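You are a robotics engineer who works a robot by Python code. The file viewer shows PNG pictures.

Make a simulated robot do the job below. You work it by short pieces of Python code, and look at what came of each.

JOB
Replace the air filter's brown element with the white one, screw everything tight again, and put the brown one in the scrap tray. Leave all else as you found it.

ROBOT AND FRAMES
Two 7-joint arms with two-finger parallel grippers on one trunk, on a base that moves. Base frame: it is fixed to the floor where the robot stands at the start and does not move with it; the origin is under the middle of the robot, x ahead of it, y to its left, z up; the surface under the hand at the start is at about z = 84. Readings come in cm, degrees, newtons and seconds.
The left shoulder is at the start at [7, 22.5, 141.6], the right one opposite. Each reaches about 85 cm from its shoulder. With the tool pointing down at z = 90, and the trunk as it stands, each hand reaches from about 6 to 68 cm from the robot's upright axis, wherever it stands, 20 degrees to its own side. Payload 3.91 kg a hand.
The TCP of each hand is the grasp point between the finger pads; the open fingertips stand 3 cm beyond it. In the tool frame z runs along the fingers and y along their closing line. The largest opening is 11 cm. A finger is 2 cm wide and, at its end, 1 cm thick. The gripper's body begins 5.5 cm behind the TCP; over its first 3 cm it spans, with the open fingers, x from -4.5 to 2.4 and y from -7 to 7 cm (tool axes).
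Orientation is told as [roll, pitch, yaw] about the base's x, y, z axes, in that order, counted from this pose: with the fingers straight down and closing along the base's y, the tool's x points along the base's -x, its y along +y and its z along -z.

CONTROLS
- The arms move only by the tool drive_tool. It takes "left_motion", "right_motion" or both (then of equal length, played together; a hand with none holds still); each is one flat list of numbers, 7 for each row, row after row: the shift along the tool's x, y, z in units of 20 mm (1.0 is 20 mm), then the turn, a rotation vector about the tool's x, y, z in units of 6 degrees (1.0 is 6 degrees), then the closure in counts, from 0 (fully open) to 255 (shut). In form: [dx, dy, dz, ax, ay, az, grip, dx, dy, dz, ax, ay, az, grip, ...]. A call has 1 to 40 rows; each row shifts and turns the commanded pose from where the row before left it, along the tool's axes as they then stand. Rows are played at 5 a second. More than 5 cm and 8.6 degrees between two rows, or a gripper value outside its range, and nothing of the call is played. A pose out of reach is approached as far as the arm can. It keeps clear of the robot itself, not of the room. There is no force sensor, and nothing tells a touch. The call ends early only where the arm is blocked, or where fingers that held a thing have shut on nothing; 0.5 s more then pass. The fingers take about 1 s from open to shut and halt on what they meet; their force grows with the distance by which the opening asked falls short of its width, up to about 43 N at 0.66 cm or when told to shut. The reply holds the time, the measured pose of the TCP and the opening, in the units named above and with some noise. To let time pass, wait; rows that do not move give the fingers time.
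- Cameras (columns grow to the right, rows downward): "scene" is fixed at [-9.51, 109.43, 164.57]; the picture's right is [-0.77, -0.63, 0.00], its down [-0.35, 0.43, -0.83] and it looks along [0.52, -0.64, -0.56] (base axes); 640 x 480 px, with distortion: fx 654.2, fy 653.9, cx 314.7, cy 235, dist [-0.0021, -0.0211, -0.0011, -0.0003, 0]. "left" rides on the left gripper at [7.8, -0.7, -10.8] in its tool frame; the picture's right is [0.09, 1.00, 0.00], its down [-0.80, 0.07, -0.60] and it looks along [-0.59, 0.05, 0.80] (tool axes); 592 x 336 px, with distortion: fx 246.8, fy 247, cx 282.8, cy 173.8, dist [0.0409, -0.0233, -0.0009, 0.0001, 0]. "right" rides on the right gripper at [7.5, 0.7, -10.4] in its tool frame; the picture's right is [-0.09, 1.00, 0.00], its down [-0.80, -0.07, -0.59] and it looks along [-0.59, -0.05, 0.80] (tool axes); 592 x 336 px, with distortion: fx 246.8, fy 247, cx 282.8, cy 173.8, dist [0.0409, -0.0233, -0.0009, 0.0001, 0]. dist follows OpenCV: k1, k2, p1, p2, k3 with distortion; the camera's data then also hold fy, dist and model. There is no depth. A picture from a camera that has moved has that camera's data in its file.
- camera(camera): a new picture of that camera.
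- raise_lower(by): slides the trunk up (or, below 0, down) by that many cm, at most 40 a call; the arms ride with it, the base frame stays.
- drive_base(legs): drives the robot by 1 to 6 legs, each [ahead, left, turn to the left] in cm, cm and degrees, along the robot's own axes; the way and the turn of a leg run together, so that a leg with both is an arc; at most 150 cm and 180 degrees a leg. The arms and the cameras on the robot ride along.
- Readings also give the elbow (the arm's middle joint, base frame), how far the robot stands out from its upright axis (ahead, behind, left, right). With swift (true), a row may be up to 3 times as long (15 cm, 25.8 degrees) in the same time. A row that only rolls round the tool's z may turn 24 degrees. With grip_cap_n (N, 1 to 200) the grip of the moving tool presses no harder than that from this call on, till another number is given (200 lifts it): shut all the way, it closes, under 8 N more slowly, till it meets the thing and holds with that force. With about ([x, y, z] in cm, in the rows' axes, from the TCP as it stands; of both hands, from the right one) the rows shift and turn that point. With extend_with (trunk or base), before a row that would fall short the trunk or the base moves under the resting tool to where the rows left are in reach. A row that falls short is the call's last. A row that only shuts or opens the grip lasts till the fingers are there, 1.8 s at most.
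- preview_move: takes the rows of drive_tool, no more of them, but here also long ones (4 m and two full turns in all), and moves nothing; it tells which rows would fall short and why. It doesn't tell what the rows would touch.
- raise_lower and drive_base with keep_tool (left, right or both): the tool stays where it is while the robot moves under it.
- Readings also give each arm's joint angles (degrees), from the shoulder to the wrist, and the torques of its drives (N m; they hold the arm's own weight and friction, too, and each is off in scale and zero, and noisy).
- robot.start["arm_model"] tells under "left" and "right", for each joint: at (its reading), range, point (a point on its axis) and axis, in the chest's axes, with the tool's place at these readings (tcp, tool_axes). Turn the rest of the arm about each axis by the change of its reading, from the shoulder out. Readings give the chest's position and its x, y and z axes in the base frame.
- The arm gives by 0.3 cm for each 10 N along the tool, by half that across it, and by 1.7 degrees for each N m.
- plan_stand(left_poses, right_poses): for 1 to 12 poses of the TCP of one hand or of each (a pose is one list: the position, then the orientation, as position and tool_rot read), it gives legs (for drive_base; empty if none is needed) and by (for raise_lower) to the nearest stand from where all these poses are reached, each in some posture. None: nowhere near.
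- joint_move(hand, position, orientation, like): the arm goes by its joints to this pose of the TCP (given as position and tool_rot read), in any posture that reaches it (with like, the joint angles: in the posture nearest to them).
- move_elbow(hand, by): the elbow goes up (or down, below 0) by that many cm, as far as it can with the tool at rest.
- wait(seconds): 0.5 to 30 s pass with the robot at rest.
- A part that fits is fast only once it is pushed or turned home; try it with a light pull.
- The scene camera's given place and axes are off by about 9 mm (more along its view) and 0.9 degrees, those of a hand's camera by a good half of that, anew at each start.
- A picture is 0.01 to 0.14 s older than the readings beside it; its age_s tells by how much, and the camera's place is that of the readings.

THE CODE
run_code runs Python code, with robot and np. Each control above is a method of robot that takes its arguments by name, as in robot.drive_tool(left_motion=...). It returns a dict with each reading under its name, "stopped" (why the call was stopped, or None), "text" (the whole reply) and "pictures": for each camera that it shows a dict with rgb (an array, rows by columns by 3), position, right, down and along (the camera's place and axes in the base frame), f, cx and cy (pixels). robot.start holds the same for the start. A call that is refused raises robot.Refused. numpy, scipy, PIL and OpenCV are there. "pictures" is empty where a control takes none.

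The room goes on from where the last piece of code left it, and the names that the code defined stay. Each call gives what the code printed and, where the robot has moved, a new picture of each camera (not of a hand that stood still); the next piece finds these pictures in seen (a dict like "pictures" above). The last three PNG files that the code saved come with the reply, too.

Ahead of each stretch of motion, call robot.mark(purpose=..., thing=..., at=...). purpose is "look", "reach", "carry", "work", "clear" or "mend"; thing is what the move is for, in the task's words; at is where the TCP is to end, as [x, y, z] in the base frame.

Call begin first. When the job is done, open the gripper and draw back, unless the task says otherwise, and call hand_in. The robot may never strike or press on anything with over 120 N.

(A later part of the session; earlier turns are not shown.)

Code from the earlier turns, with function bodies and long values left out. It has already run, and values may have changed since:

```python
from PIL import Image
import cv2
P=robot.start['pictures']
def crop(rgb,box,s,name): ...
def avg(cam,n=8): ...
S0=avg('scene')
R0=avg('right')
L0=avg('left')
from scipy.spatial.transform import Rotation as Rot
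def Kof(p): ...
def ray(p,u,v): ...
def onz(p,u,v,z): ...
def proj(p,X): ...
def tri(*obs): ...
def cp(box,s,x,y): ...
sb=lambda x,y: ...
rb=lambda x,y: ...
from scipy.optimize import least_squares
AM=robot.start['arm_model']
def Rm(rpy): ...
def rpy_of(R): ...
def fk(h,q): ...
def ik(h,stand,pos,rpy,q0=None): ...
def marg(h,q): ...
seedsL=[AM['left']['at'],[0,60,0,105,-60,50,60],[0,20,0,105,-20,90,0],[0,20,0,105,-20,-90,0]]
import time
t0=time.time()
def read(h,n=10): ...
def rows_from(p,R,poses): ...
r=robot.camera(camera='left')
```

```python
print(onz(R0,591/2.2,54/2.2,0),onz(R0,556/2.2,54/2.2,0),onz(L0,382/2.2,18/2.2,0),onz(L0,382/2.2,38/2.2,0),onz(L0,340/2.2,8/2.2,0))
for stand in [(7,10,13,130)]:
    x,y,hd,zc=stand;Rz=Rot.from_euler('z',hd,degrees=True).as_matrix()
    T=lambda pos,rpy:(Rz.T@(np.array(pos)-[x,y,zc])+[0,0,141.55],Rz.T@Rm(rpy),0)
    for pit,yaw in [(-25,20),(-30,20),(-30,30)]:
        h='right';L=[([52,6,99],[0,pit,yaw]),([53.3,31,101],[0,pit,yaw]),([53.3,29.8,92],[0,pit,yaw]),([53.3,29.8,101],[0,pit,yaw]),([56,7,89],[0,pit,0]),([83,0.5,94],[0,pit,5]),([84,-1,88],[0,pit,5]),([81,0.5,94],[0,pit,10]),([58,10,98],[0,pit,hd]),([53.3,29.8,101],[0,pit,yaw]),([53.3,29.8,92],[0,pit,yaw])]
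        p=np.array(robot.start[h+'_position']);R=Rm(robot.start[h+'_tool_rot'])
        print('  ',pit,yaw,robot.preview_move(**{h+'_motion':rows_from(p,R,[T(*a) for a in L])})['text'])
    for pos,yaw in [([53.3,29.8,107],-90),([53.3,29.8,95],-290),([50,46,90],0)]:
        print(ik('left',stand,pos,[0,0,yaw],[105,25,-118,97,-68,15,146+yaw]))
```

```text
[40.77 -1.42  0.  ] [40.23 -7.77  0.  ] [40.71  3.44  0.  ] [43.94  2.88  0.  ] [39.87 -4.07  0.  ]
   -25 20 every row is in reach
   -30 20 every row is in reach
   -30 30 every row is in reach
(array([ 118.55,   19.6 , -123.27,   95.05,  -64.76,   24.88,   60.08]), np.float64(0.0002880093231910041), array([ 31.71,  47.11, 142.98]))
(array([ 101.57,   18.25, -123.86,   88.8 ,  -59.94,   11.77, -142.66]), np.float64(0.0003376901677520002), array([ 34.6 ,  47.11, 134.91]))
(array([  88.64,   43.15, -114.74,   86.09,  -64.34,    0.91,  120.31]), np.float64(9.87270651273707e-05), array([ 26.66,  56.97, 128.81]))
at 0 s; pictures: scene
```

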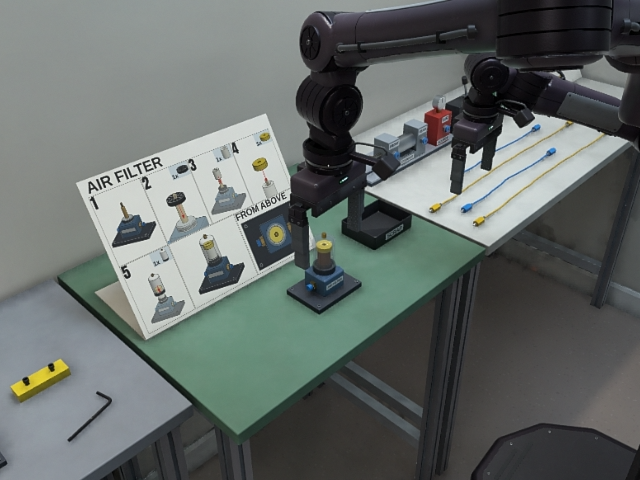

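```python
robot.mark(purpose='reach',thing='air filter',at=[43.1,23.1,94.7])
r=robot.drive_base(legs=[[9.2,9.0,13.0]]);print(r['text'])
R1=avg('right');L1=avg('left')
r=robot.raise_lower(by=-11);print(r['text'])
R2=avg('right');L2=avg('left');S2=avg('scene')
crop(R2['rgb'],(200,60,500,260),4,'a.png')
crop(S2['rgb'],(270,140,430,320),6,'b.png')
```

```text
clock: 1.9
left_position: [33.75, 65.63, 113.53]
left_tool_rot: [-0.2, 0.2, 13.1]
left_grip_width: 11.01
left_joint angles: [-7.9, 105.2, -7.1, 105.5, -71.4, 10.5, 107.3]
left_joint torques: [10.3, 11.81, 5.38, -2.98, -0.24, -0.08, -0.15]
left_elbow: [6.44, 62.22, 148.72]
right_position: [43.32, 23.07, 105.76]
right_tool_rot: [-0.2, 0.2, 13.2]
right_grip_width: 10.98
right_joint angles: [7.2, -5.2, -43.0, 104.8, 2.9, -113.6, 40.5]
right_joint torques: [8.21, -6.17, 0.46, 9.4, -0.12, -0.07, 0.13]
right_elbow: [24.28, -5.31, 111.93]
trunk travel left (down, up): [-91.1, 2.9]
robot x, y, heading: [8.26, 9.88, 13.3]
stands out: [42.6, 26.5, 58.9, 28.1]
chest position: [8.63, 10.43, 141.55]
chest axes: [[0.9736, 0.2284, -0.0036], [-0.2284, 0.9736, -0.004], [0.0026, 0.0047, 1.0]]
clock: 3.8
left_position: [33.71, 65.57, 102.78]
left_tool_rot: [-0.1, 0.1, 13.1]
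left_grip_width: 11.01
left_joint angles: [-7.9, 105.2, -7.0, 105.3, -71.5, 10.6, 107.1]
left_joint torques: [9.42, 11.44, 5.86, -3.54, -0.06, -0.07, -0.21]
left_elbow: [6.12, 62.26, 137.69]
right_position: [43.32, 22.89, 94.79]
right_tool_rot: [-0.1, 0.2, 13.2]
right_grip_width: 10.98
right_joint angles: [7.5, -5.4, -43.0, 104.6, 3.0, -113.7, 40.5]
right_joint torques: [8.3, -6.07, 0.62, 8.97, -0.09, 0.07, 0.14]
right_elbow: [24.31, -5.4, 101.03]
trunk travel left (down, up): [-80.1, 13.9]
robot x, y, heading: [8.24, 9.85, 13.3]
stands out: [42.5, 26.5, 58.6, 28.3]
chest position: [8.49, 9.96, 130.52]
chest axes: [[0.9736, 0.2283, -0.0026], [-0.2283, 0.9736, -0.0024], [0.002, 0.0029, 1.0]]
at 4 s; pictures: scene, right, left, a.png, b.png
```

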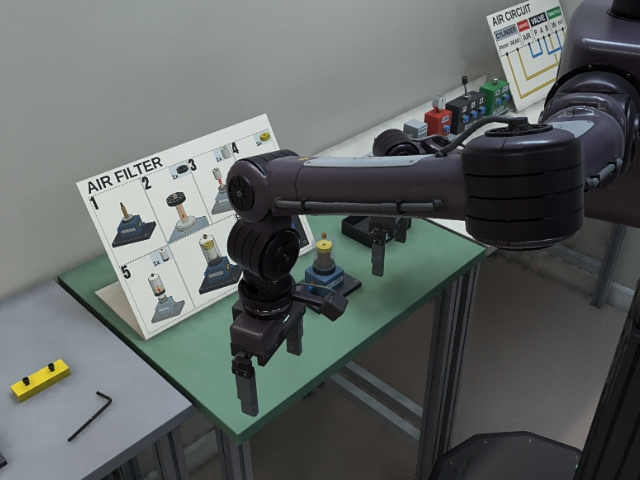

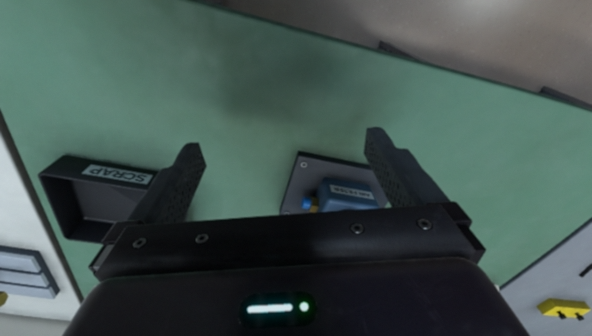

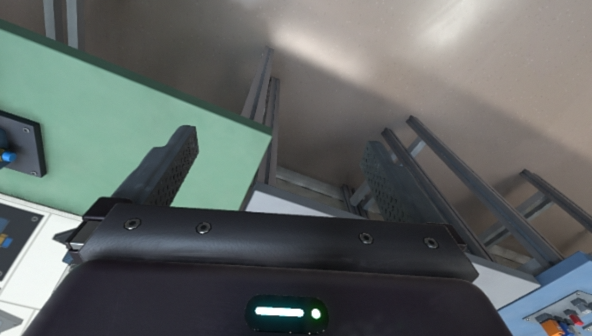

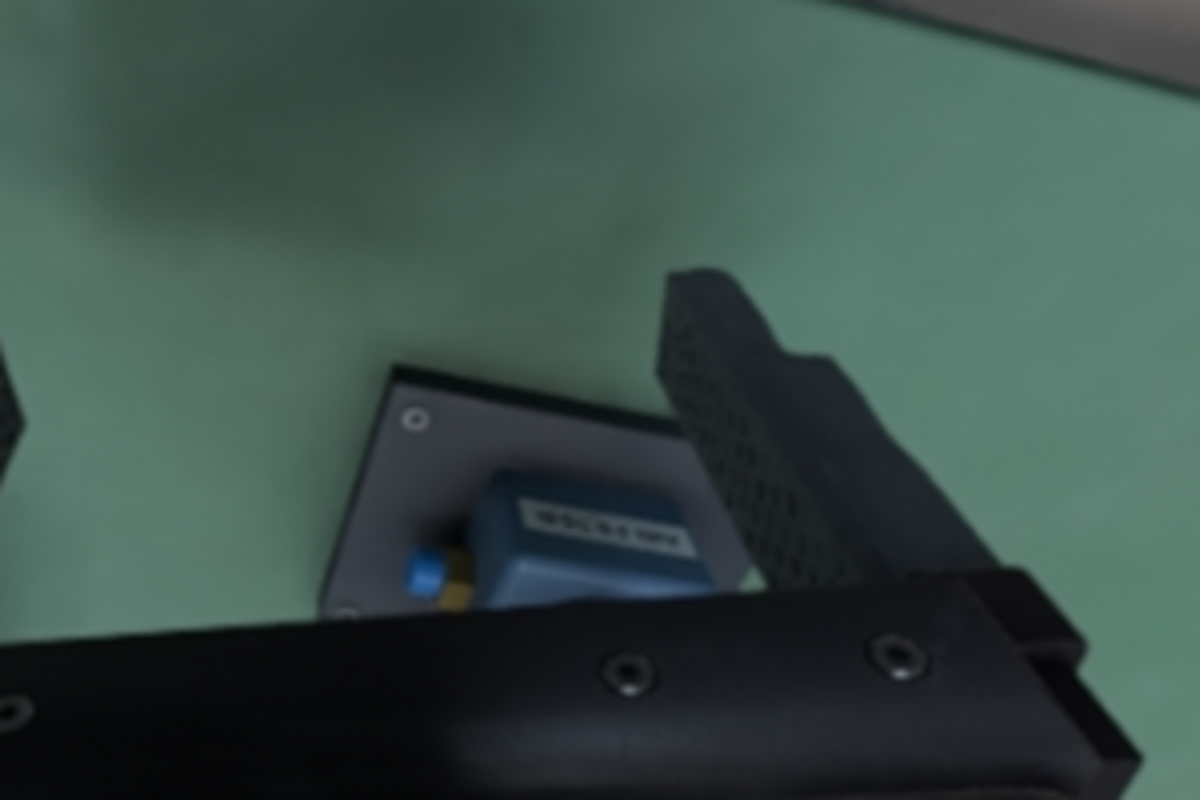

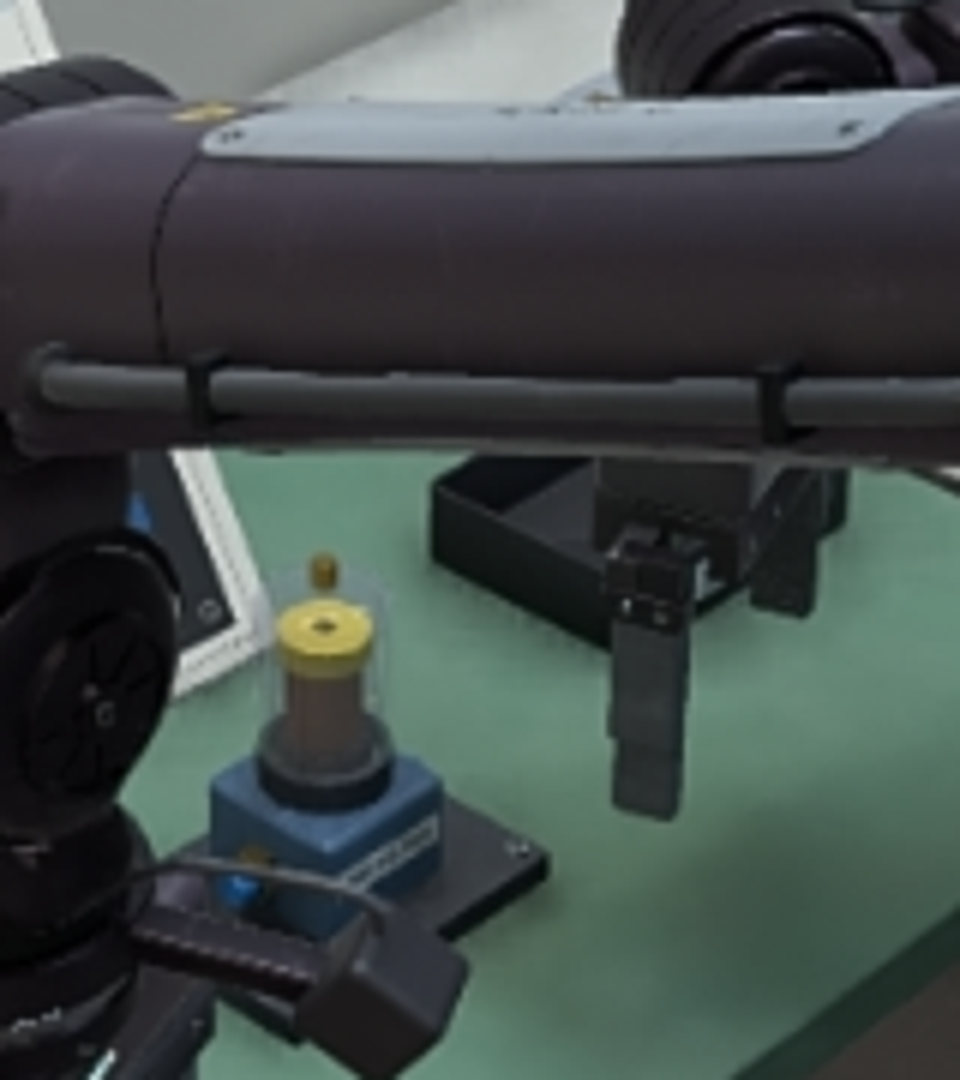

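```python
from scipy.spatial.transform import Slerp
from scipy.interpolate import PchipInterpolator
CMD={h:dict(p=np.array(r[h+'_position'],float),e=np.array(r[h+'_tool_rot'],float),g=0.) for h in ('left','right')}
def G(w): return float(np.clip(255*(1-w/11.),0,255))
def plan(h,wps,v=3.0,w=8.0,n=None,ease=True):
    """wps: (pos, rpy with unwrapped yaw, grip); smooth path through them"""
    c=CMD[h];X=np.array([np.r_[c['p'],c['e'],c['g']]]+[np.r_[a,b,g] for a,b,g in wps],float)
    D=np.diff(X,axis=0);L=np.maximum(np.maximum(np.linalg.norm(D[:,:3],axis=1)/v,np.linalg.norm(D[:,3:6],axis=1)/w),1e-3)
    s=np.r_[0,np.cumsum(L)];f=PchipInterpolator(s,X)
    ss=np.linspace(0,s[-1],600);Y=f(ss);D=np.diff(Y,axis=0)
    a=np.r_[0,np.cumsum(np.maximum(np.maximum(np.linalg.norm(D[:,:3],axis=1)/v,np.linalg.norm(D[:,3:6],axis=1)/w),1e-9))]
    if n is None: n=int(np.ceil(a[-1]+(1 if ease and a[-1]>1 else 0)-1e-6))
    n=max(n,1);wt=np.ones(n)
    if ease and n>2: wt[0]=wt[-1]=0.5
    return f(np.interp(np.cumsum(wt)/wt.sum()*a[-1],a,ss))
def torows(h,Y):
    c=CMD[h];return rows_from(c['p'],Rm(c['e']),[(y[:3],Rm(y[3:6]),np.clip(y[6],0,255)) for y in Y])
def show(r,h):
    print(h,'t',r['clock'],'pos',r[h+'_position'],'rot',r[h+'_tool_rot'],'w',r[h+'_grip_width'],'stop',r['stopped'],'\n   q',r[h+'_joint angles'],'tau',r[h+'_joint torques'],'chest',r['chest position'])
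def play(Ys,**kw):
    global last
    r=robot.drive_tool(**{h+'_motion':torows(h,Y) for h,Y in Ys.items()},**kw);last=r
    for h,Y in Ys.items():
        CMD[h]=dict(p=Y[-1][:3].copy(),e=Y[-1][3:6].copy(),g=Y[-1][6]);show(r,h)
    if r['stopped'] or not r['text'].startswith('clock'): print(r['text'][:500])
    return r
def prev(Ys): print(robot.preview_move(**{h+'_motion':torows(h,Y) for h,Y in Ys.items()})['text'])
Y=plan('right',[([47,9,98],[0,-25,7],0)]);prev({'right':Y})
robot.mark(purpose='reach',thing='brown element',at=[47,9,98])
r=play({'right':Y});R3=avg('right')
crop(R3['rgb'],(400,80,592,280),5,'a.png')
crop(R1['rgb'],(220,60,450,240),5,'b.png')
```

```text
every row is in reach
right t 6.2 pos [46.95, 8.99, 98.09] rot [0.2, -24.9, 7.1] w 10.98 stop None 
   q [-0.9, 27.9, -40.8, 133.6, 3.0, -98.1, 50.6] tau [6.42, 2.06, 2.75, 8.65, 0.12, 0.34, 0.19] chest [8.55, 9.85, 130.43]
at 6 s; pictures: scene, right, a.png, b.png
```

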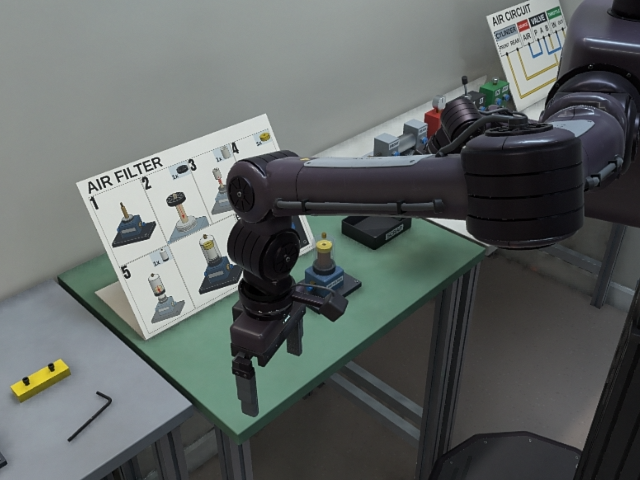

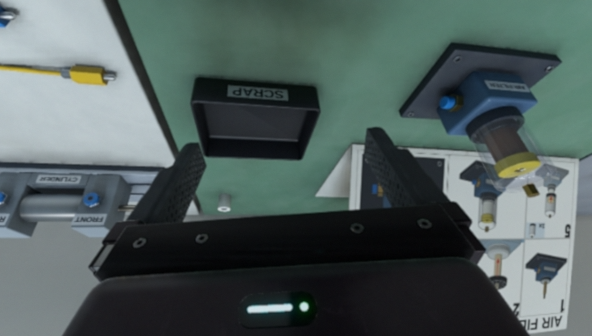

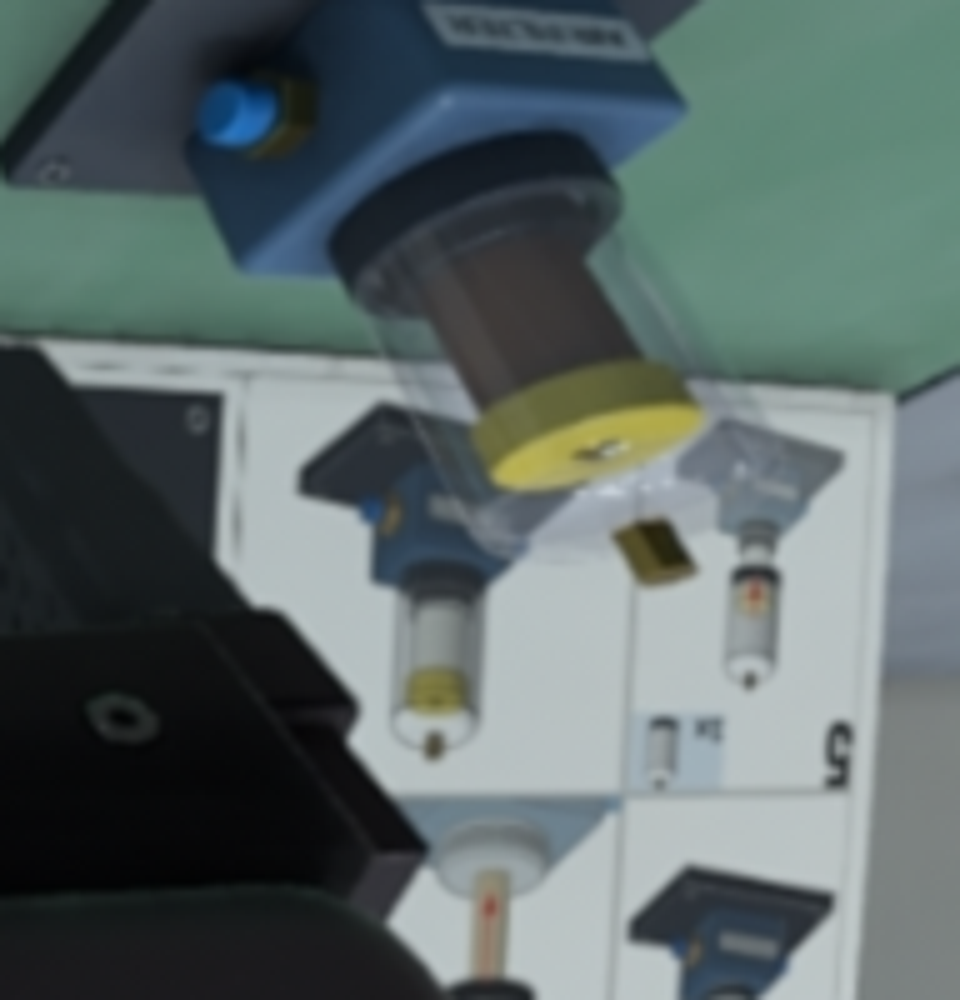

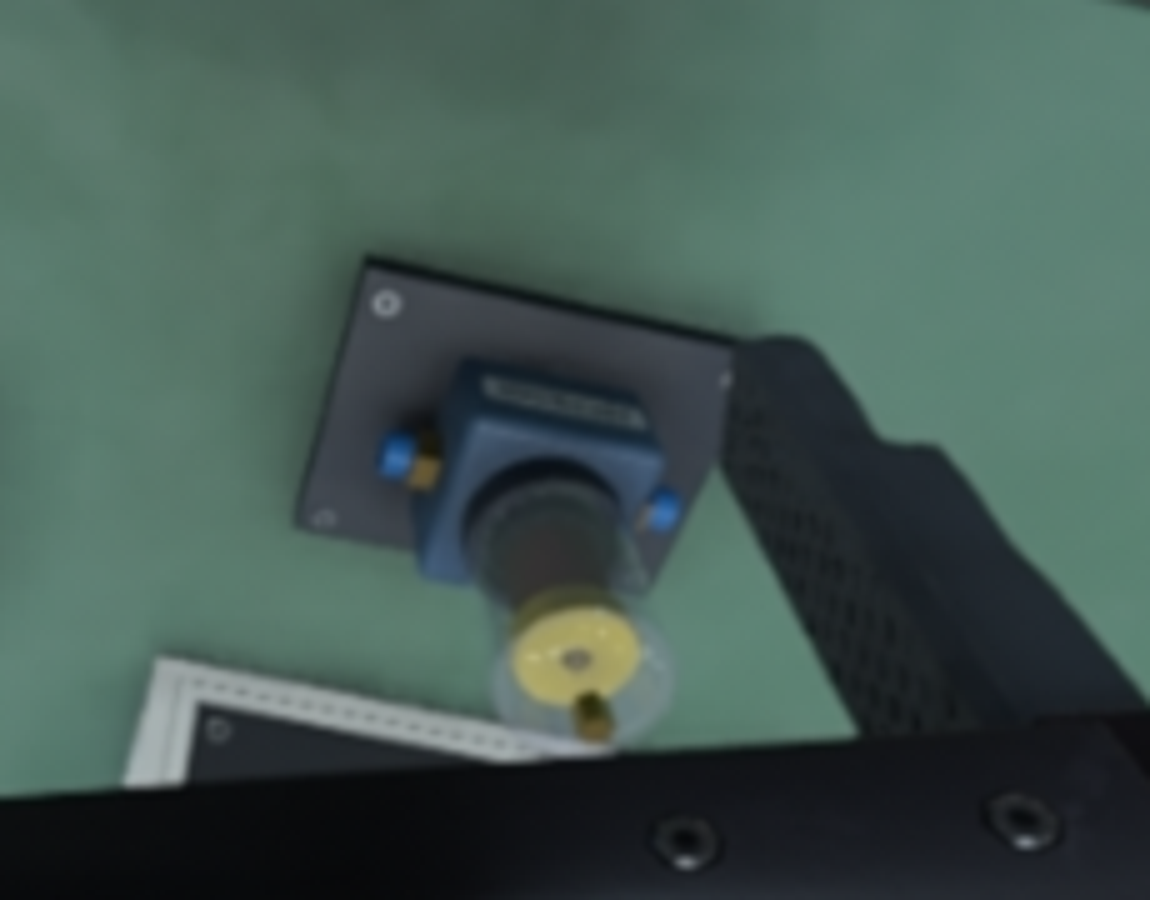

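```python
r3=lambda x,y:(R3,)+cp((400,80),5,x,y); r1=lambda x,y:(R1,)+cp((220,60),5,x,y); r2=lambda x,y:(R2,)+cp((200,60),4,x,y)
l0=lambda x,y:(L0,)+cp((0,100),5,x,y)
print('nut',tri(r3(600,450),r1(577,659),rb(505,440)))
print('nip',tri(r3(667,573),r1(597,728),rb(580,514)))
print('screw FR',tri(r1(386,303),r2(415,419),rb(156,121)),tri(r1(386,303),r2(415,419),rb(156,121),l0(725,92)))
print('screw BR',tri(r1(323,519),r3(54,174),r2(346,615)))
print('blockFR',tri(r1(478,428),r3(450,98),r2(521,563),rb(308,218)))
print('white',tri((R3,224,208.5),l0(287,700)))
def circ(c,rad,n=72):
    a=np.linspace(0,2*np.pi,n);return np.c_[c[0]+rad*np.cos(a),c[1]+rad*np.sin(a),np.full(n,c[2])]
def over(p,box,s,curves,name):
    im=np.array(Image.fromarray(p['rgb']).crop(box).resize((int((box[2]-box[0])*s),int((box[3]-box[1])*s)),Image.BICUBIC))
    for i,c in enumerate(curves):
        uv=(proj(p,np.array(c,float))+0.5-np.array(box[:2]))*s
        for u in uv: cv2.circle(im,(int(u[0]),int(u[1])),1 if len(uv)>8 else 4,[(255,0,0),(0,255,255),(255,0,255),(0,255,0)][i%4],-1)
    Image.fromarray(im).save(name)
c=tri(r3(600,450),r1(577,659),rb(505,440))[0]
over(R3,(430,60,570,210),7,[circ(c,1.5),circ(c-[0,0,1],1.5),circ([c[0],c[1],88.1],2.15),circ([c[0],c[1],95.3],2.0)],'a.png')
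```

```text
nut (array([53.92, 30.55, 93.93]), [0.4, 0.26, 0.41])
nip (array([53.93, 30.58, 96.3 ]), [0.4, 0.29, 0.36])
screw FR (array([50.45, 26.1 , 83.02]), [0.07, 0.09, 0.03]) (array([49.98, 25.81, 83.86]), [0.15, 0.2, 0.23, 0.15])
screw BR (array([57.12, 25.19, 84.54]), [0.1, 0.44, 0.35])
blockFR (array([51.32, 28.42, 87.85]), [0.07, 0.57, 0.28, 0.46])
white (array([81.5 , -0.26, 86.75]), [0.15, 0.15])
at 6 s; pictures: a.png
```

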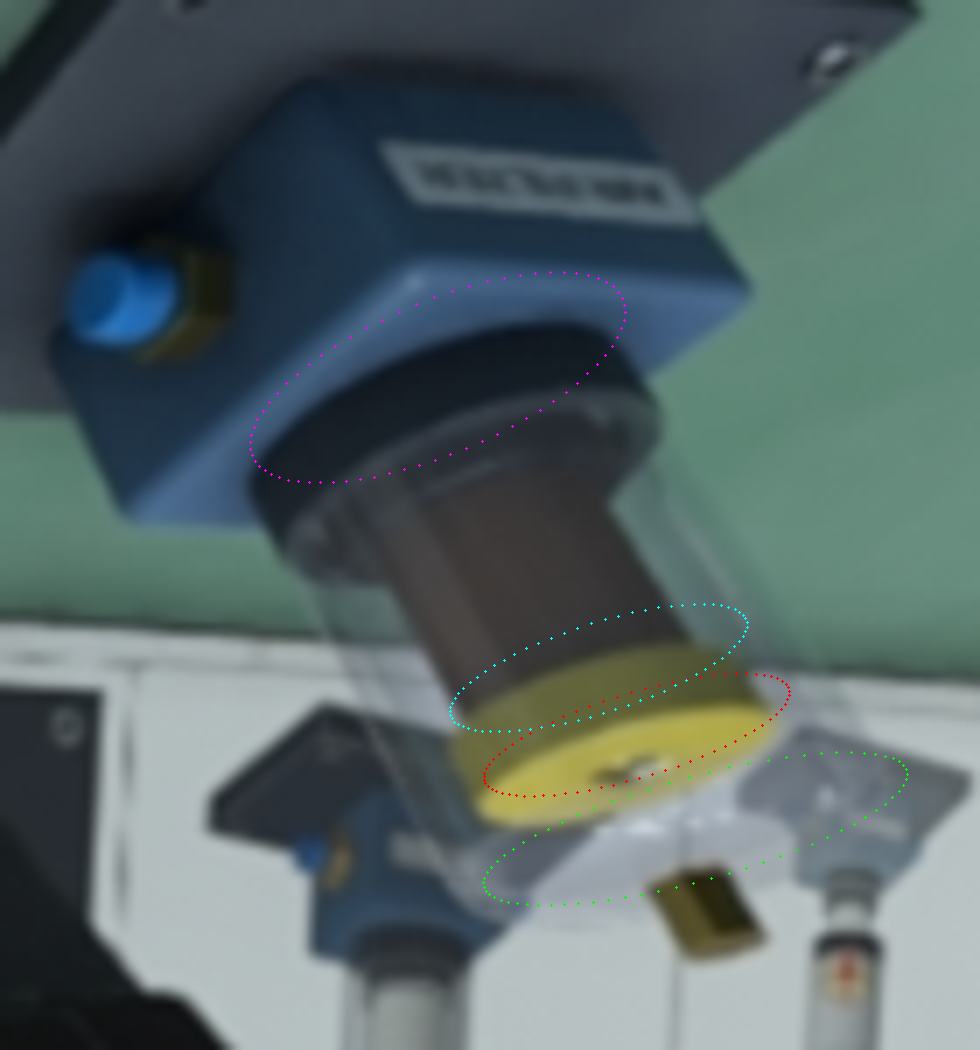

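```python
STAND=(8.5,9.9,13.2,130.5)
qh,e,el=ik('left',STAND,[53.6,30.2,108],[0,0,-30],[105,25,-118,97,-68,15,116]);print(qh,e,el)
q0=np.array(last['left_joint angles']);Rz=Rot.from_euler('z',13.2,degrees=True).as_matrix();ch=np.array([8.5,9.9,130.5])
for t in np.linspace(0,1,11):
    p,R,pts=fk('left',q0+(qh-q0)*t);print(Rz@p+ch,rpy_of(Rz@R),Rz@pts[3]+ch)
```

```text
[ 119.12   21.88 -122.07   97.99  -66.05   24.02  120.32] 0.0002921079270571197 [ 32.38  48.08 143.6 ]
[ 33.56  65.28 103.03] [ 0.15 -0.18 13.18] [  6.21  61.9  137.94]
[ 34.14  62.41 100.33] [-9.4  -1.39 17.65] [  4.67  62.42 133.76]
[36.56 57.71 98.13] [-19.03  -1.66  18.7 ] [  5.16  62.65 129.49]
[40.1  51.73 97.14] [-27.55  -1.83  16.34] [  7.57  62.58 125.87]
[43.8  45.1  97.53] [-33.91  -2.55  11.06] [ 11.53  62.16 123.52]
[46.84 38.55 98.97] [-37.17  -3.88   3.63] [ 16.44  61.29 122.9 ]
[ 48.84  32.84 100.84] [-36.66  -5.32  -5.05] [ 21.61  59.91 124.19]
[ 49.96  28.7  102.57] [-32.22  -6.02 -13.98] [ 26.33  57.93 127.31]
[ 50.74  26.72 103.99] [-24.19  -5.28 -21.98] [ 29.98  55.3  131.95]
[ 51.84  27.24 105.5 ] [-13.25  -3.01 -27.7 ] [ 32.08  52.   137.59]
[ 53.6  30.2 108. ] [ -0.  -0. -30.] [ 32.38  48.08 143.6 ]
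at 6 s; pictures: none, as the robot has not moved
```

```python
qh,e,el=ik('left',STAND,[52,36,113],[0,0,-40],[105,25,-118,97,-68,15,100]);print(qh,e,el)
for t in np.linspace(0,1,11):
    p,R,pts=fk('left',q0+(qh-q0)*t);print(Rz@p+ch,rpy_of(Rz@R),Rz@pts[3]+ch)
```

```text
[ 128.99   29.95 -126.47  101.98  -68.54   29.52  103.6 ] 0.00031372251932397375 [ 27.76  51.08 146.61]
[ 33.56  65.28 103.03] [ 0.15 -0.18 13.18] [  6.21  61.9  137.94]
[ 34.12  62.5  100.95] [-9.13 -1.8  15.71] [  4.58  62.35 134.2 ]
[36.46 58.05 99.34] [-18.49  -3.12  15.05] [  4.91  62.63 130.34]
[39.84 52.48 98.86] [-26.69  -4.77  11.31] [  7.08  62.71 127.11]
[43.35 46.43 99.65] [-32.57  -7.02   4.95] [ 10.72  62.53 125.14]
[ 46.22  40.6  101.39] [-35.19  -9.56  -3.44] [ 15.23  62.01 124.88]
[ 48.13  35.71 103.5 ] [-33.99 -11.56 -13.14] [ 19.9   61.03 126.5 ]
[ 49.23  32.43 105.54] [-29.1  -11.92 -23.15] [ 24.03  59.5  129.92]
[ 50.    31.28 107.43] [-21.24  -9.91 -32.02] [ 26.98  57.34 134.79]
[ 50.89  32.51 109.64] [-11.36  -5.58 -38.09] [ 28.31  54.53 140.57]
[ 52.  36. 113.] [ -0.  -0. -40.] [ 27.76  51.08 146.61]
at 6 s; pictures: none, as the robot has not moved
```

```python
robot.mark(purpose='reach',thing='air filter bowl',at=[52,36,113])
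r=robot.joint_move(hand='left',position=[52,36,113],orientation=[0,0,-40],like=[float(x) for x in qh]);last=r;print(r['text'])
CMD['left']=dict(p=np.array([52,36,113.]),e=np.array([0,0,-40.]),g=0.)
L3=avg('left');crop(L3['rgb'],(120,20,360,200),5,'a.png')
```

```text
clock: 12.1
left_position: [51.93, 35.98, 113.06]
left_tool_rot: [-0.3, -0.1, -40.0]
left_grip_width: 11.01
left_joint angles: [129.5, 30.4, -126.3, 103.1, -68.5, 29.4, 104.2]
left_joint torques: [19.25, 1.08, 5.26, -5.42, -0.24, -0.06, -0.15]
left_elbow: [27.45, 51.59, 146.93]
right_position: [47.09, 8.81, 98.19]
right_tool_rot: [0.2, -24.9, 7.1]
right_grip_width: 10.98
right_joint angles: [-0.9, 28.0, -40.9, 133.7, 2.8, -98.1, 50.9]
right_joint torques: [5.74, 1.68, 2.91, 9.09, 0.2, 0.29, 0.17]
right_elbow: [24.3, -23.19, 103.59]
trunk travel left (down, up): [-80.1, 13.9]
robot x, y, heading: [8.24, 9.85, 13.3]
stands out: [54.9, 26.5, 44.0, 43.1]
chest position: [8.6, 9.77, 130.53]
chest axes: [[0.9736, 0.2283, -0.0032], [-0.2283, 0.9736, -0.0001], [0.0031, 0.0009, 1.0]]
at 12 s; pictures: scene, left, a.png
```

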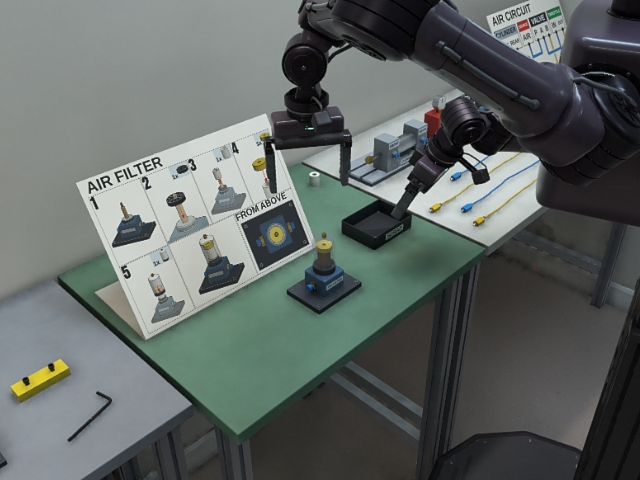

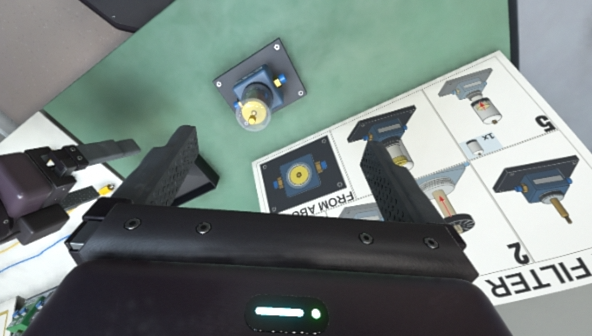

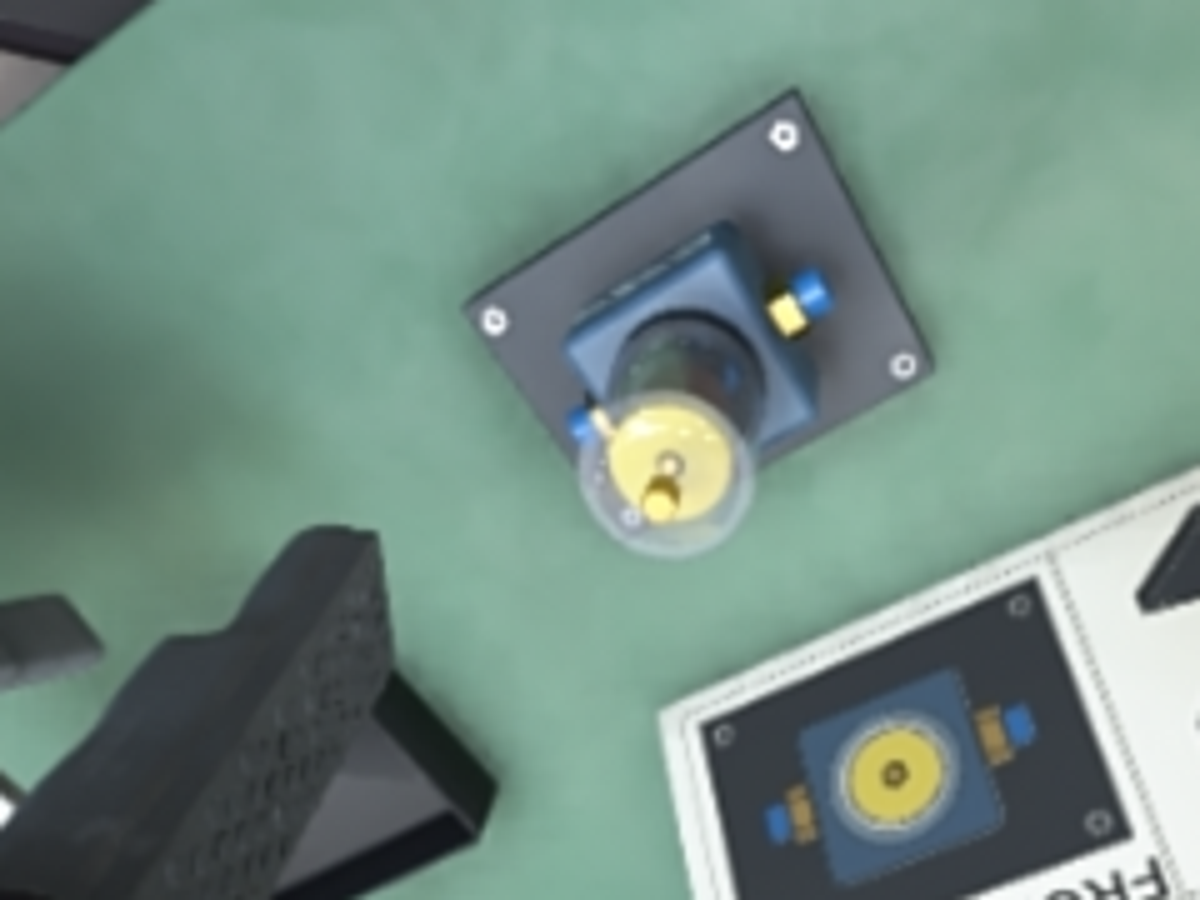

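```python
S3=avg('scene');R4=avg('right')
l3=lambda x,y:(L3,)+cp((120,20),5,x,y)
c=onz(*l3(670,464),94.0);print(c)
robot.mark(purpose='reach',thing='air filter bowl',at=[53.6,30.2,101])
Y=plan('left',[([53.6,30.2,106],[0,0,-165],G(9))],w=8.4);prev({'left':Y});r=play({'left':Y});L4=avg('left')
Y=plan('left',[([53.6,30.2,101],[0,0,-295],G(7.5))],w=8.4);prev({'left':Y});r=play({'left':Y});L5=avg('left')
crop(L4['rgb'],(160,10,400,210),5,'a.png');crop(L5['rgb'],(160,10,400,210),5,'b.png')
```

```text
[53.5  30.29 94.  ]
every row is in reach
left t 15.8 pos [53.61, 30.37, 105.91] rot [0.0, -0.1, -164.9] w 8.89 stop None 
   q [120.3, 19.9, -127.2, 99.3, -60.0, 23.8, -11.8] tau [19.59, 1.61, 4.53, -5.36, -0.13, 0.0, -0.2] chest [8.74, 9.61, 130.67]
every row is in reach
left t 19.8 pos [53.56, 30.21, 101.06] rot [0.1, 0.0, 65.2] w 7.59 stop None 
   q [116.0, 17.9, -131.0, 98.3, -54.7, 19.9, -140.3] tau [20.07, 1.37, 4.73, -5.0, -0.27, 0.01, -0.12] chest [8.7, 9.74, 130.38]
at 20 s; pictures: scene, left, a.png, b.png
```

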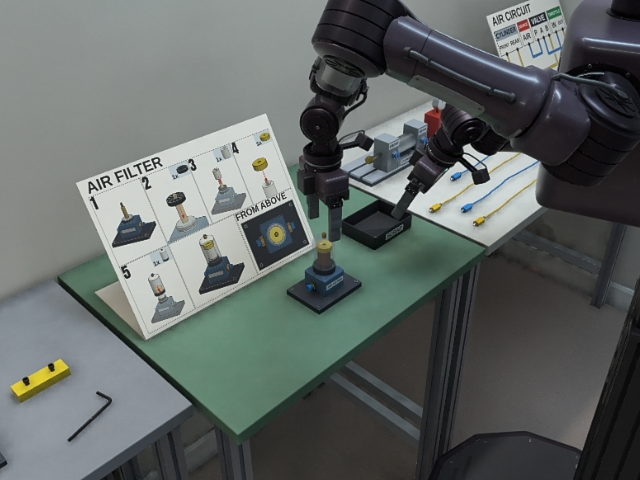

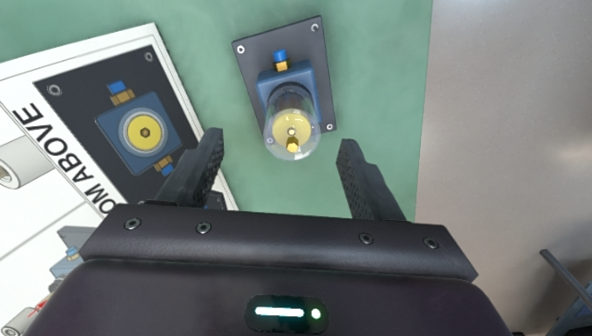

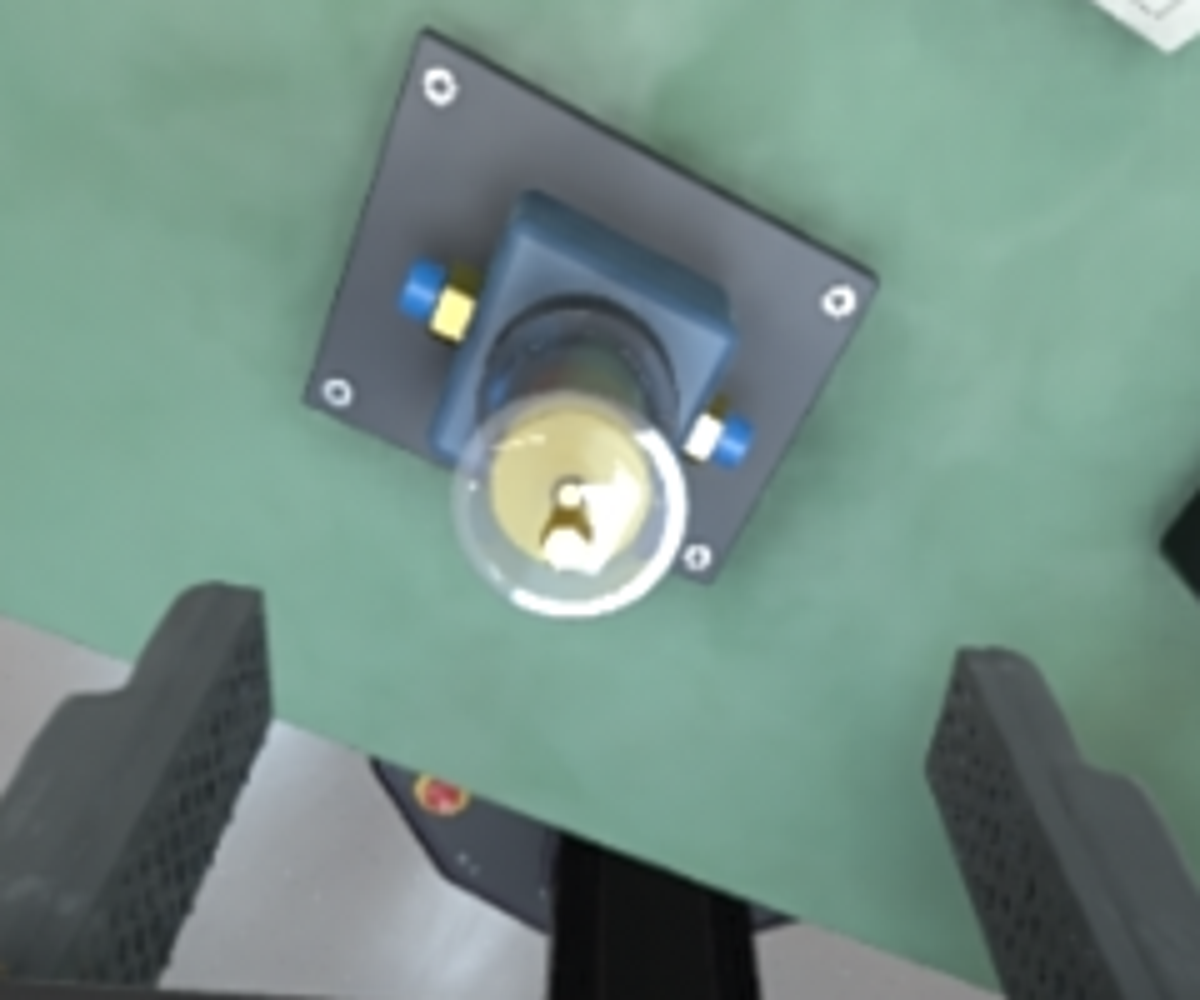

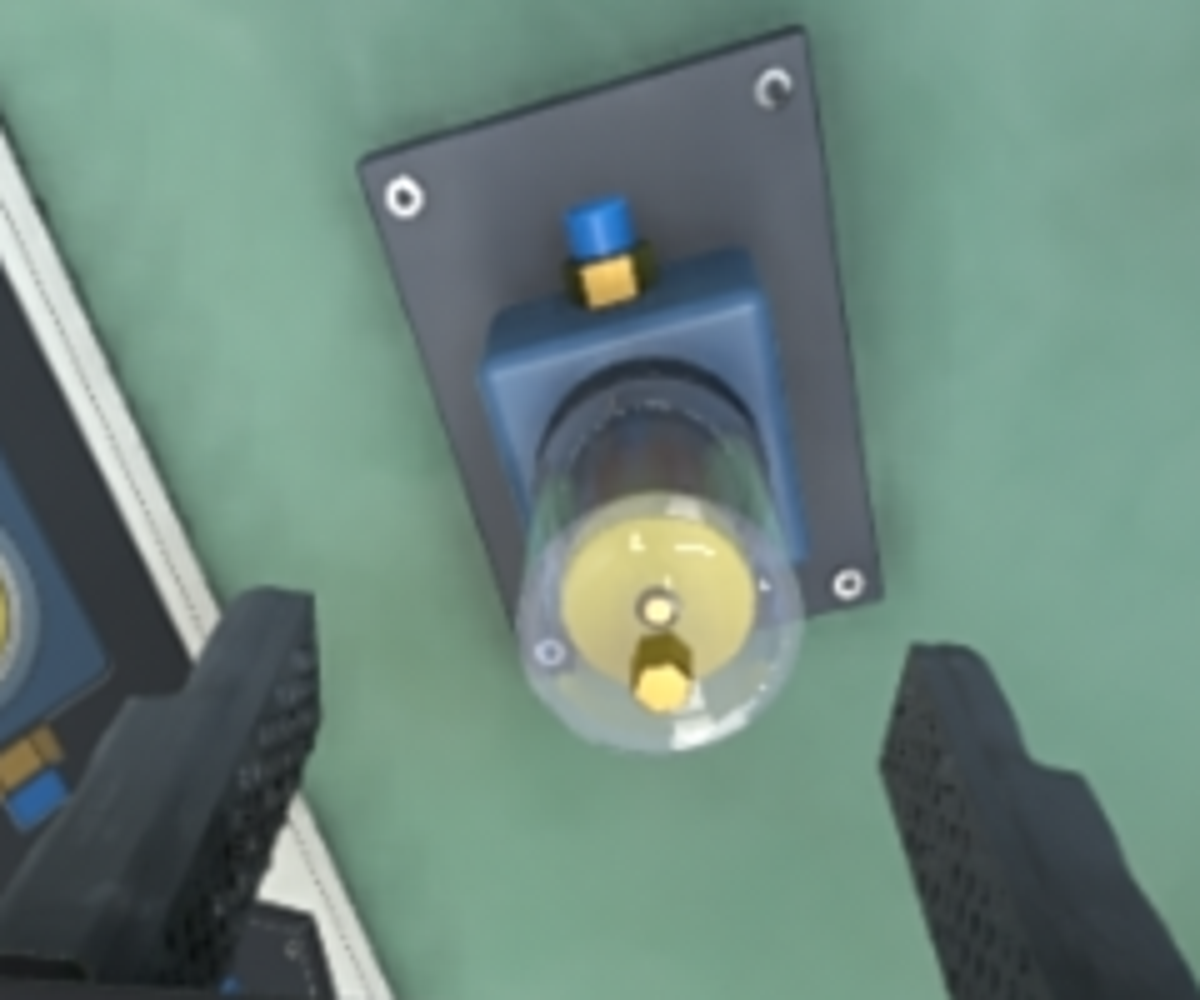

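```python
print(np.array([robot.camera(camera='left')['pictures']['left']['position'] for i in range(5)]))
def camR(p):
    M=np.array([p['right'],p['down'],p['along']]).T;U,_,V=np.linalg.svd(M);return U@V
MOUNT={}
for h in ('left','right'):
    p=robot.start['pictures'][h];Rt=Rm(robot.start[h+'_tool_rot']);MOUNT[h]=(Rt.T@(p['position']-robot.start[h+'_position']),Rt.T@camR(p));print(h,MOUNT[h])
def tcp_of(h,p):
    Rt=camR(p)@MOUNT[h][1].T;return p['position']-Rt@MOUNT[h][0],Rt
def fix(p,d):
    R=camR(p);q=dict(p);q['position']=np.array(p['position'])+R@d[:3];R=R@Rot.from_rotvec(d[3:6],degrees=True).as_matrix()
    q['right'],q['down'],q['along']=R.T;return q
l4=lambda x,y:(L4,)+cp((160,10),5,x,y);l5=lambda x,y:(L5,)+cp((160,10),5,x,y)
obsL=[('FL',l3(784,135)),('FR',l3(494,320)),('BL',l3(903,365)),('BR',l3(630,516)),('nut',l3(670,464)),('nip',l3(660,505)),
('BL',l4(439,87)),('BR',l4(838,301)),('FL',l4(337,392)),('FR',l4(697,556)),('nut',l4(569,494)),('nip',l4(566,549)),
('BL',l5(404,196)),('FL',l5(773,89)),('FR',l5(848,583)),('BR',l5(549,652)),('nut',l5(657,609)),('nip',l5(662,688))]
def BA(h,obs,toolobs=[],ps=0.06,rs=0.12):
    names=sorted({n for n,o in obs});views=[]
    for n,o in obs:
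        if not any(o[0] is v for v in views): views.append(o[0])
    vi=lambda p:[i for i,v in enumerate(views) if v is p][0]
    X0=[tri(*[o for m,o in obs if m==n])[0] for n in names];nv=len(views)
    def f(x):
        d=x[:6];dv=x[6:6+6*nv].reshape(-1,6);X=x[6+6*nv:].reshape(-1,3);V=[fix(v,d+dv[i]) for i,v in enumerate(views)]
        res=[(proj(V[vi(o[0])],X[names.index(n)])[0]-o[1:])/0.3 for n,o in obs]
        for Xt,o in toolobs:
            t,Rt=tcp_of(h,o[0]);res.append((proj(fix(o[0],d),t+Rt@np.array(Xt))[0]-o[1:])/1.2)
        return np.r_[np.concatenate(res),d/[.4,.4,.4,.5,.5,.5],(dv/[ps,ps,ps,rs,rs,rs]).ravel()]
    s=least_squares(f,np.r_[np.zeros(6+6*nv),np.ravel(X0)]);sd=np.sqrt(np.diag(np.linalg.inv(s.jac.T@s.jac)))
    print('mount',s.x[:6],'sd',sd[:6],'cost',round(s.cost,1));print(s.x[6:6+6*nv].reshape(-1,6))
    X=dict(zip(names,s.x[6+6*nv:].reshape(-1,3)))
    for n,e in zip(names,sd[6+6*nv:].reshape(-1,3)): print(n,X[n],e)
    return s.x[:6],X
dL,XL=BA('left',obsL)
for p in (L3,L4,L5): t,Rt=tcp_of('left',p);print(t,rpy_of(Rt))
t,Rt=tcp_of('left',L5)
tips=[t+Rt@np.array([a,b*7.59/2,3]) for a in (1,-1) for b in (1,-1)]
c=XL['nut']
over(fix(L5,dL),(160,10,400,210),5,[tips,circ(c,1.5),circ([c[0],c[1],95.2],2),circ([c[0],c[1],88.2],2.15)],'a.png')
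```

```text
[[ 51.11  22.83 111.84]
 [ 51.11  22.83 111.84]
 [ 51.11  22.83 111.84]
 [ 51.11  22.83 111.84]
 [ 51.11  22.83 111.84]]
left (array([  7.68,  -0.72, -10.68]), array([[ 0.09, -0.8 , -0.59],
       [ 1.  ,  0.07,  0.05],
       [-0.  , -0.6 ,  0.8 ]]))
right (array([  7.39,   0.68, -10.38]), array([[-0.09, -0.8 , -0.59],
       [ 1.  , -0.07, -0.05],
       [ 0.  , -0.59,  0.8 ]]))
mount [-1.7   5.24  3.92 11.12  8.75 -8.1 ] sd [0.05 0.24 0.32 0.1  0.24 0.39] cost 16279.7
[[ 0.72  1.35  1.05  3.16 -1.86 -2.39]
 [-1.6  -0.76  0.95  1.92  2.58  3.24]
 [ 0.85 -0.47 -1.91 -4.45 -0.21 -1.32]]
BL [  5383661.6    2323331.84 -51408170.56] [1.46e+11 6.32e+10 1.40e+12]
BR [ 54.66  30.83 104.14] [0.05 0.04 0.43]
FL [  -87.18    52.86 -1125.36] [ 74.5   10.97 659.12]
FR [ 52.01  30.6  103.87] [0.04 0.04 0.43]
nip [ 53.06  31.55 103.73] [0.04 0.04 0.43]
nut [ 53.09  31.54 101.87] [0.04 0.04 0.45]
[ 51.86  36.09 112.99] [ -0.37   0.13 -40.07]
[ 53.81  30.25 106.06] [  -0.09    0.09 -165.07]
[ 53.68  30.05 101.12] [-0.01  0.26 65.03]
at 20 s; pictures: a.png
```

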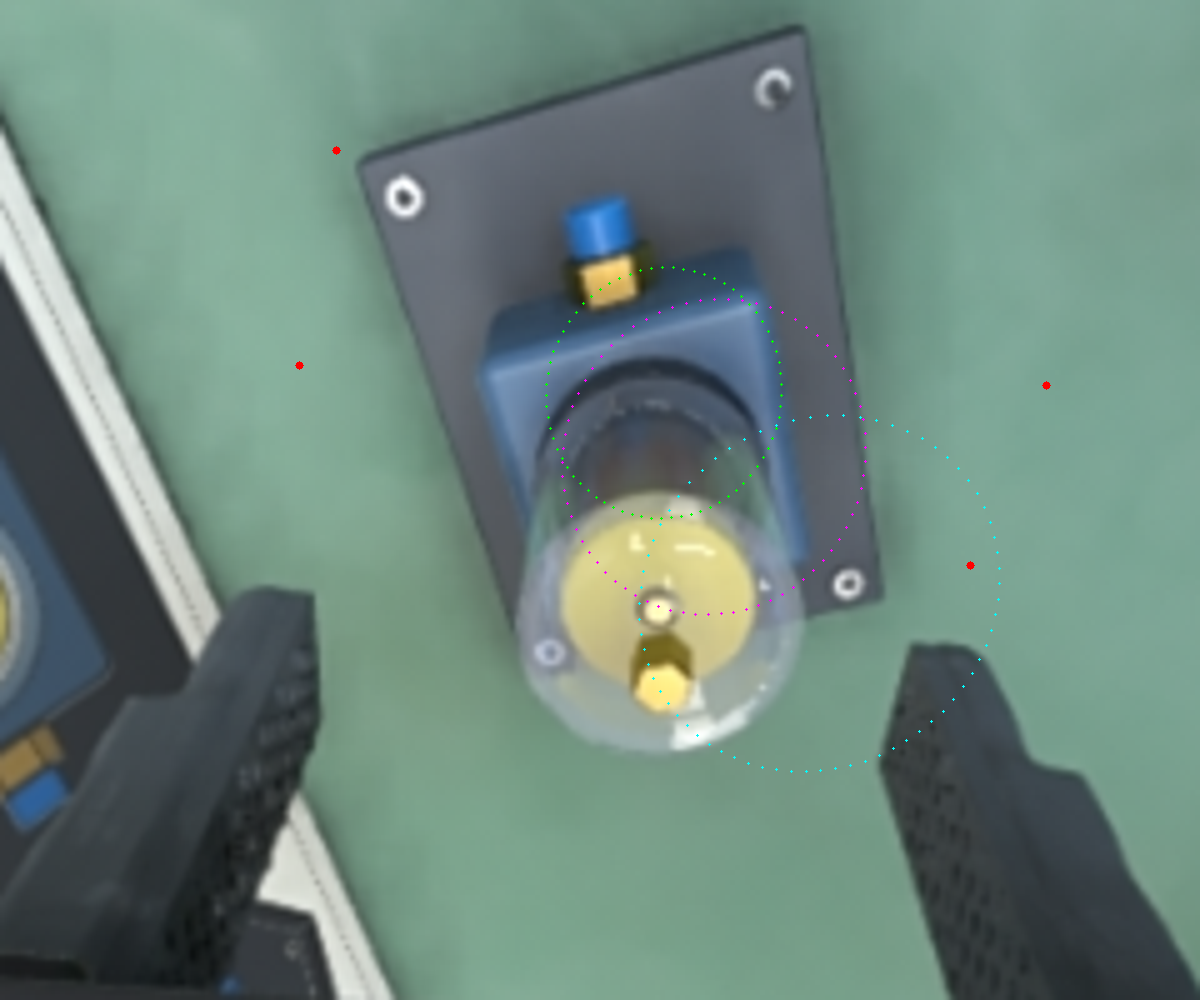

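```python
obsL=obsL[:12]+[('BR',l5(404,196)),('FR',l5(773,89)),('FL',l5(848,583)),('BL',l5(549,652)),('nut',l5(657,609)),('nip',l5(662,688))]
MOUNT['left']=(np.array([7.8,-0.7,-10.8]),MOUNT['left'][1]);MOUNT['right']=(np.array([7.5,0.7,-10.4]),MOUNT['right'][1])
dL,XL=BA('left',obsL)
for p in (P['left'],L0,L3,L4,L5,seen['left']): t,Rt=tcp_of('left',p);print(t,rpy_of(Rt))
for p in (P['right'],R0,R3,R4): t,Rt=tcp_of('right',p);print(t,rpy_of(Rt))
t,Rt=tcp_of('left',L5)
tips=[t+Rt@np.array([a,b*7.59/2,3]) for a in (1,-1) for b in (1,-1)]
c=XL['nut'];print(np.mean([XL[k] for k in ('FL','FR','BL','BR')],0))
over(fix(L5,dL),(160,10,400,210),5,[tips,circ(c,1.5),circ([c[0],c[1],95.2],2),circ([c[0],c[1],88.2],2.15)],'a.png')
```

```text
mount [ 0.19 -0.53 -0.38  0.02 -0.03 -0.13] sd [0.09 0.28 0.34 0.28 0.29 0.38] cost 4.7
[[-0.02  0.04  0.01 -0.05 -0.04 -0.  ]
 [-0.02 -0.04 -0.02  0.05 -0.02  0.04]
 [ 0.05 -0.01 -0.    0.    0.07 -0.04]]
BL [57.17 35.57 84.86] [0.08 0.09 0.59]
BR [56.18 25.26 84.82] [0.09 0.1  0.61]
FL [49.83 36.28 84.82] [0.09 0.09 0.58]
FR [48.87 25.98 84.81] [0.1 0.1 0.6]
nip [53.02 30.79 96.73] [0.05 0.05 0.48]
nut [53.02 30.79 94.29] [0.05 0.05 0.49]
[ 37.72  48.64 113.62] [-0.1  0.2 -0. ]
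[ 37.72  48.64 113.62] [-0.1  0.2 -0. ]
[ 51.94  36.   112.87] [ -0.37   0.13 -40.07]
[ 53.69  30.23 105.95] [  -0.09    0.09 -165.07]
[ 53.75  30.15 101.  ] [-0.01  0.26 65.03]
[ 53.75  30.15 101.  ] [-0.01  0.26 65.03]
[ 37.34   4.87 105.66] [-0.1  0.   0. ]
[ 37.34   4.87 105.66] [-0.1  0.   0. ]
[46.98  9.09 98.16] [  0.16 -24.94   7.07]
[47.09  8.88 98.22] [  0.21 -24.88   6.95]
[53.01 30.77 84.83]
at 20 s; pictures: a.png
```

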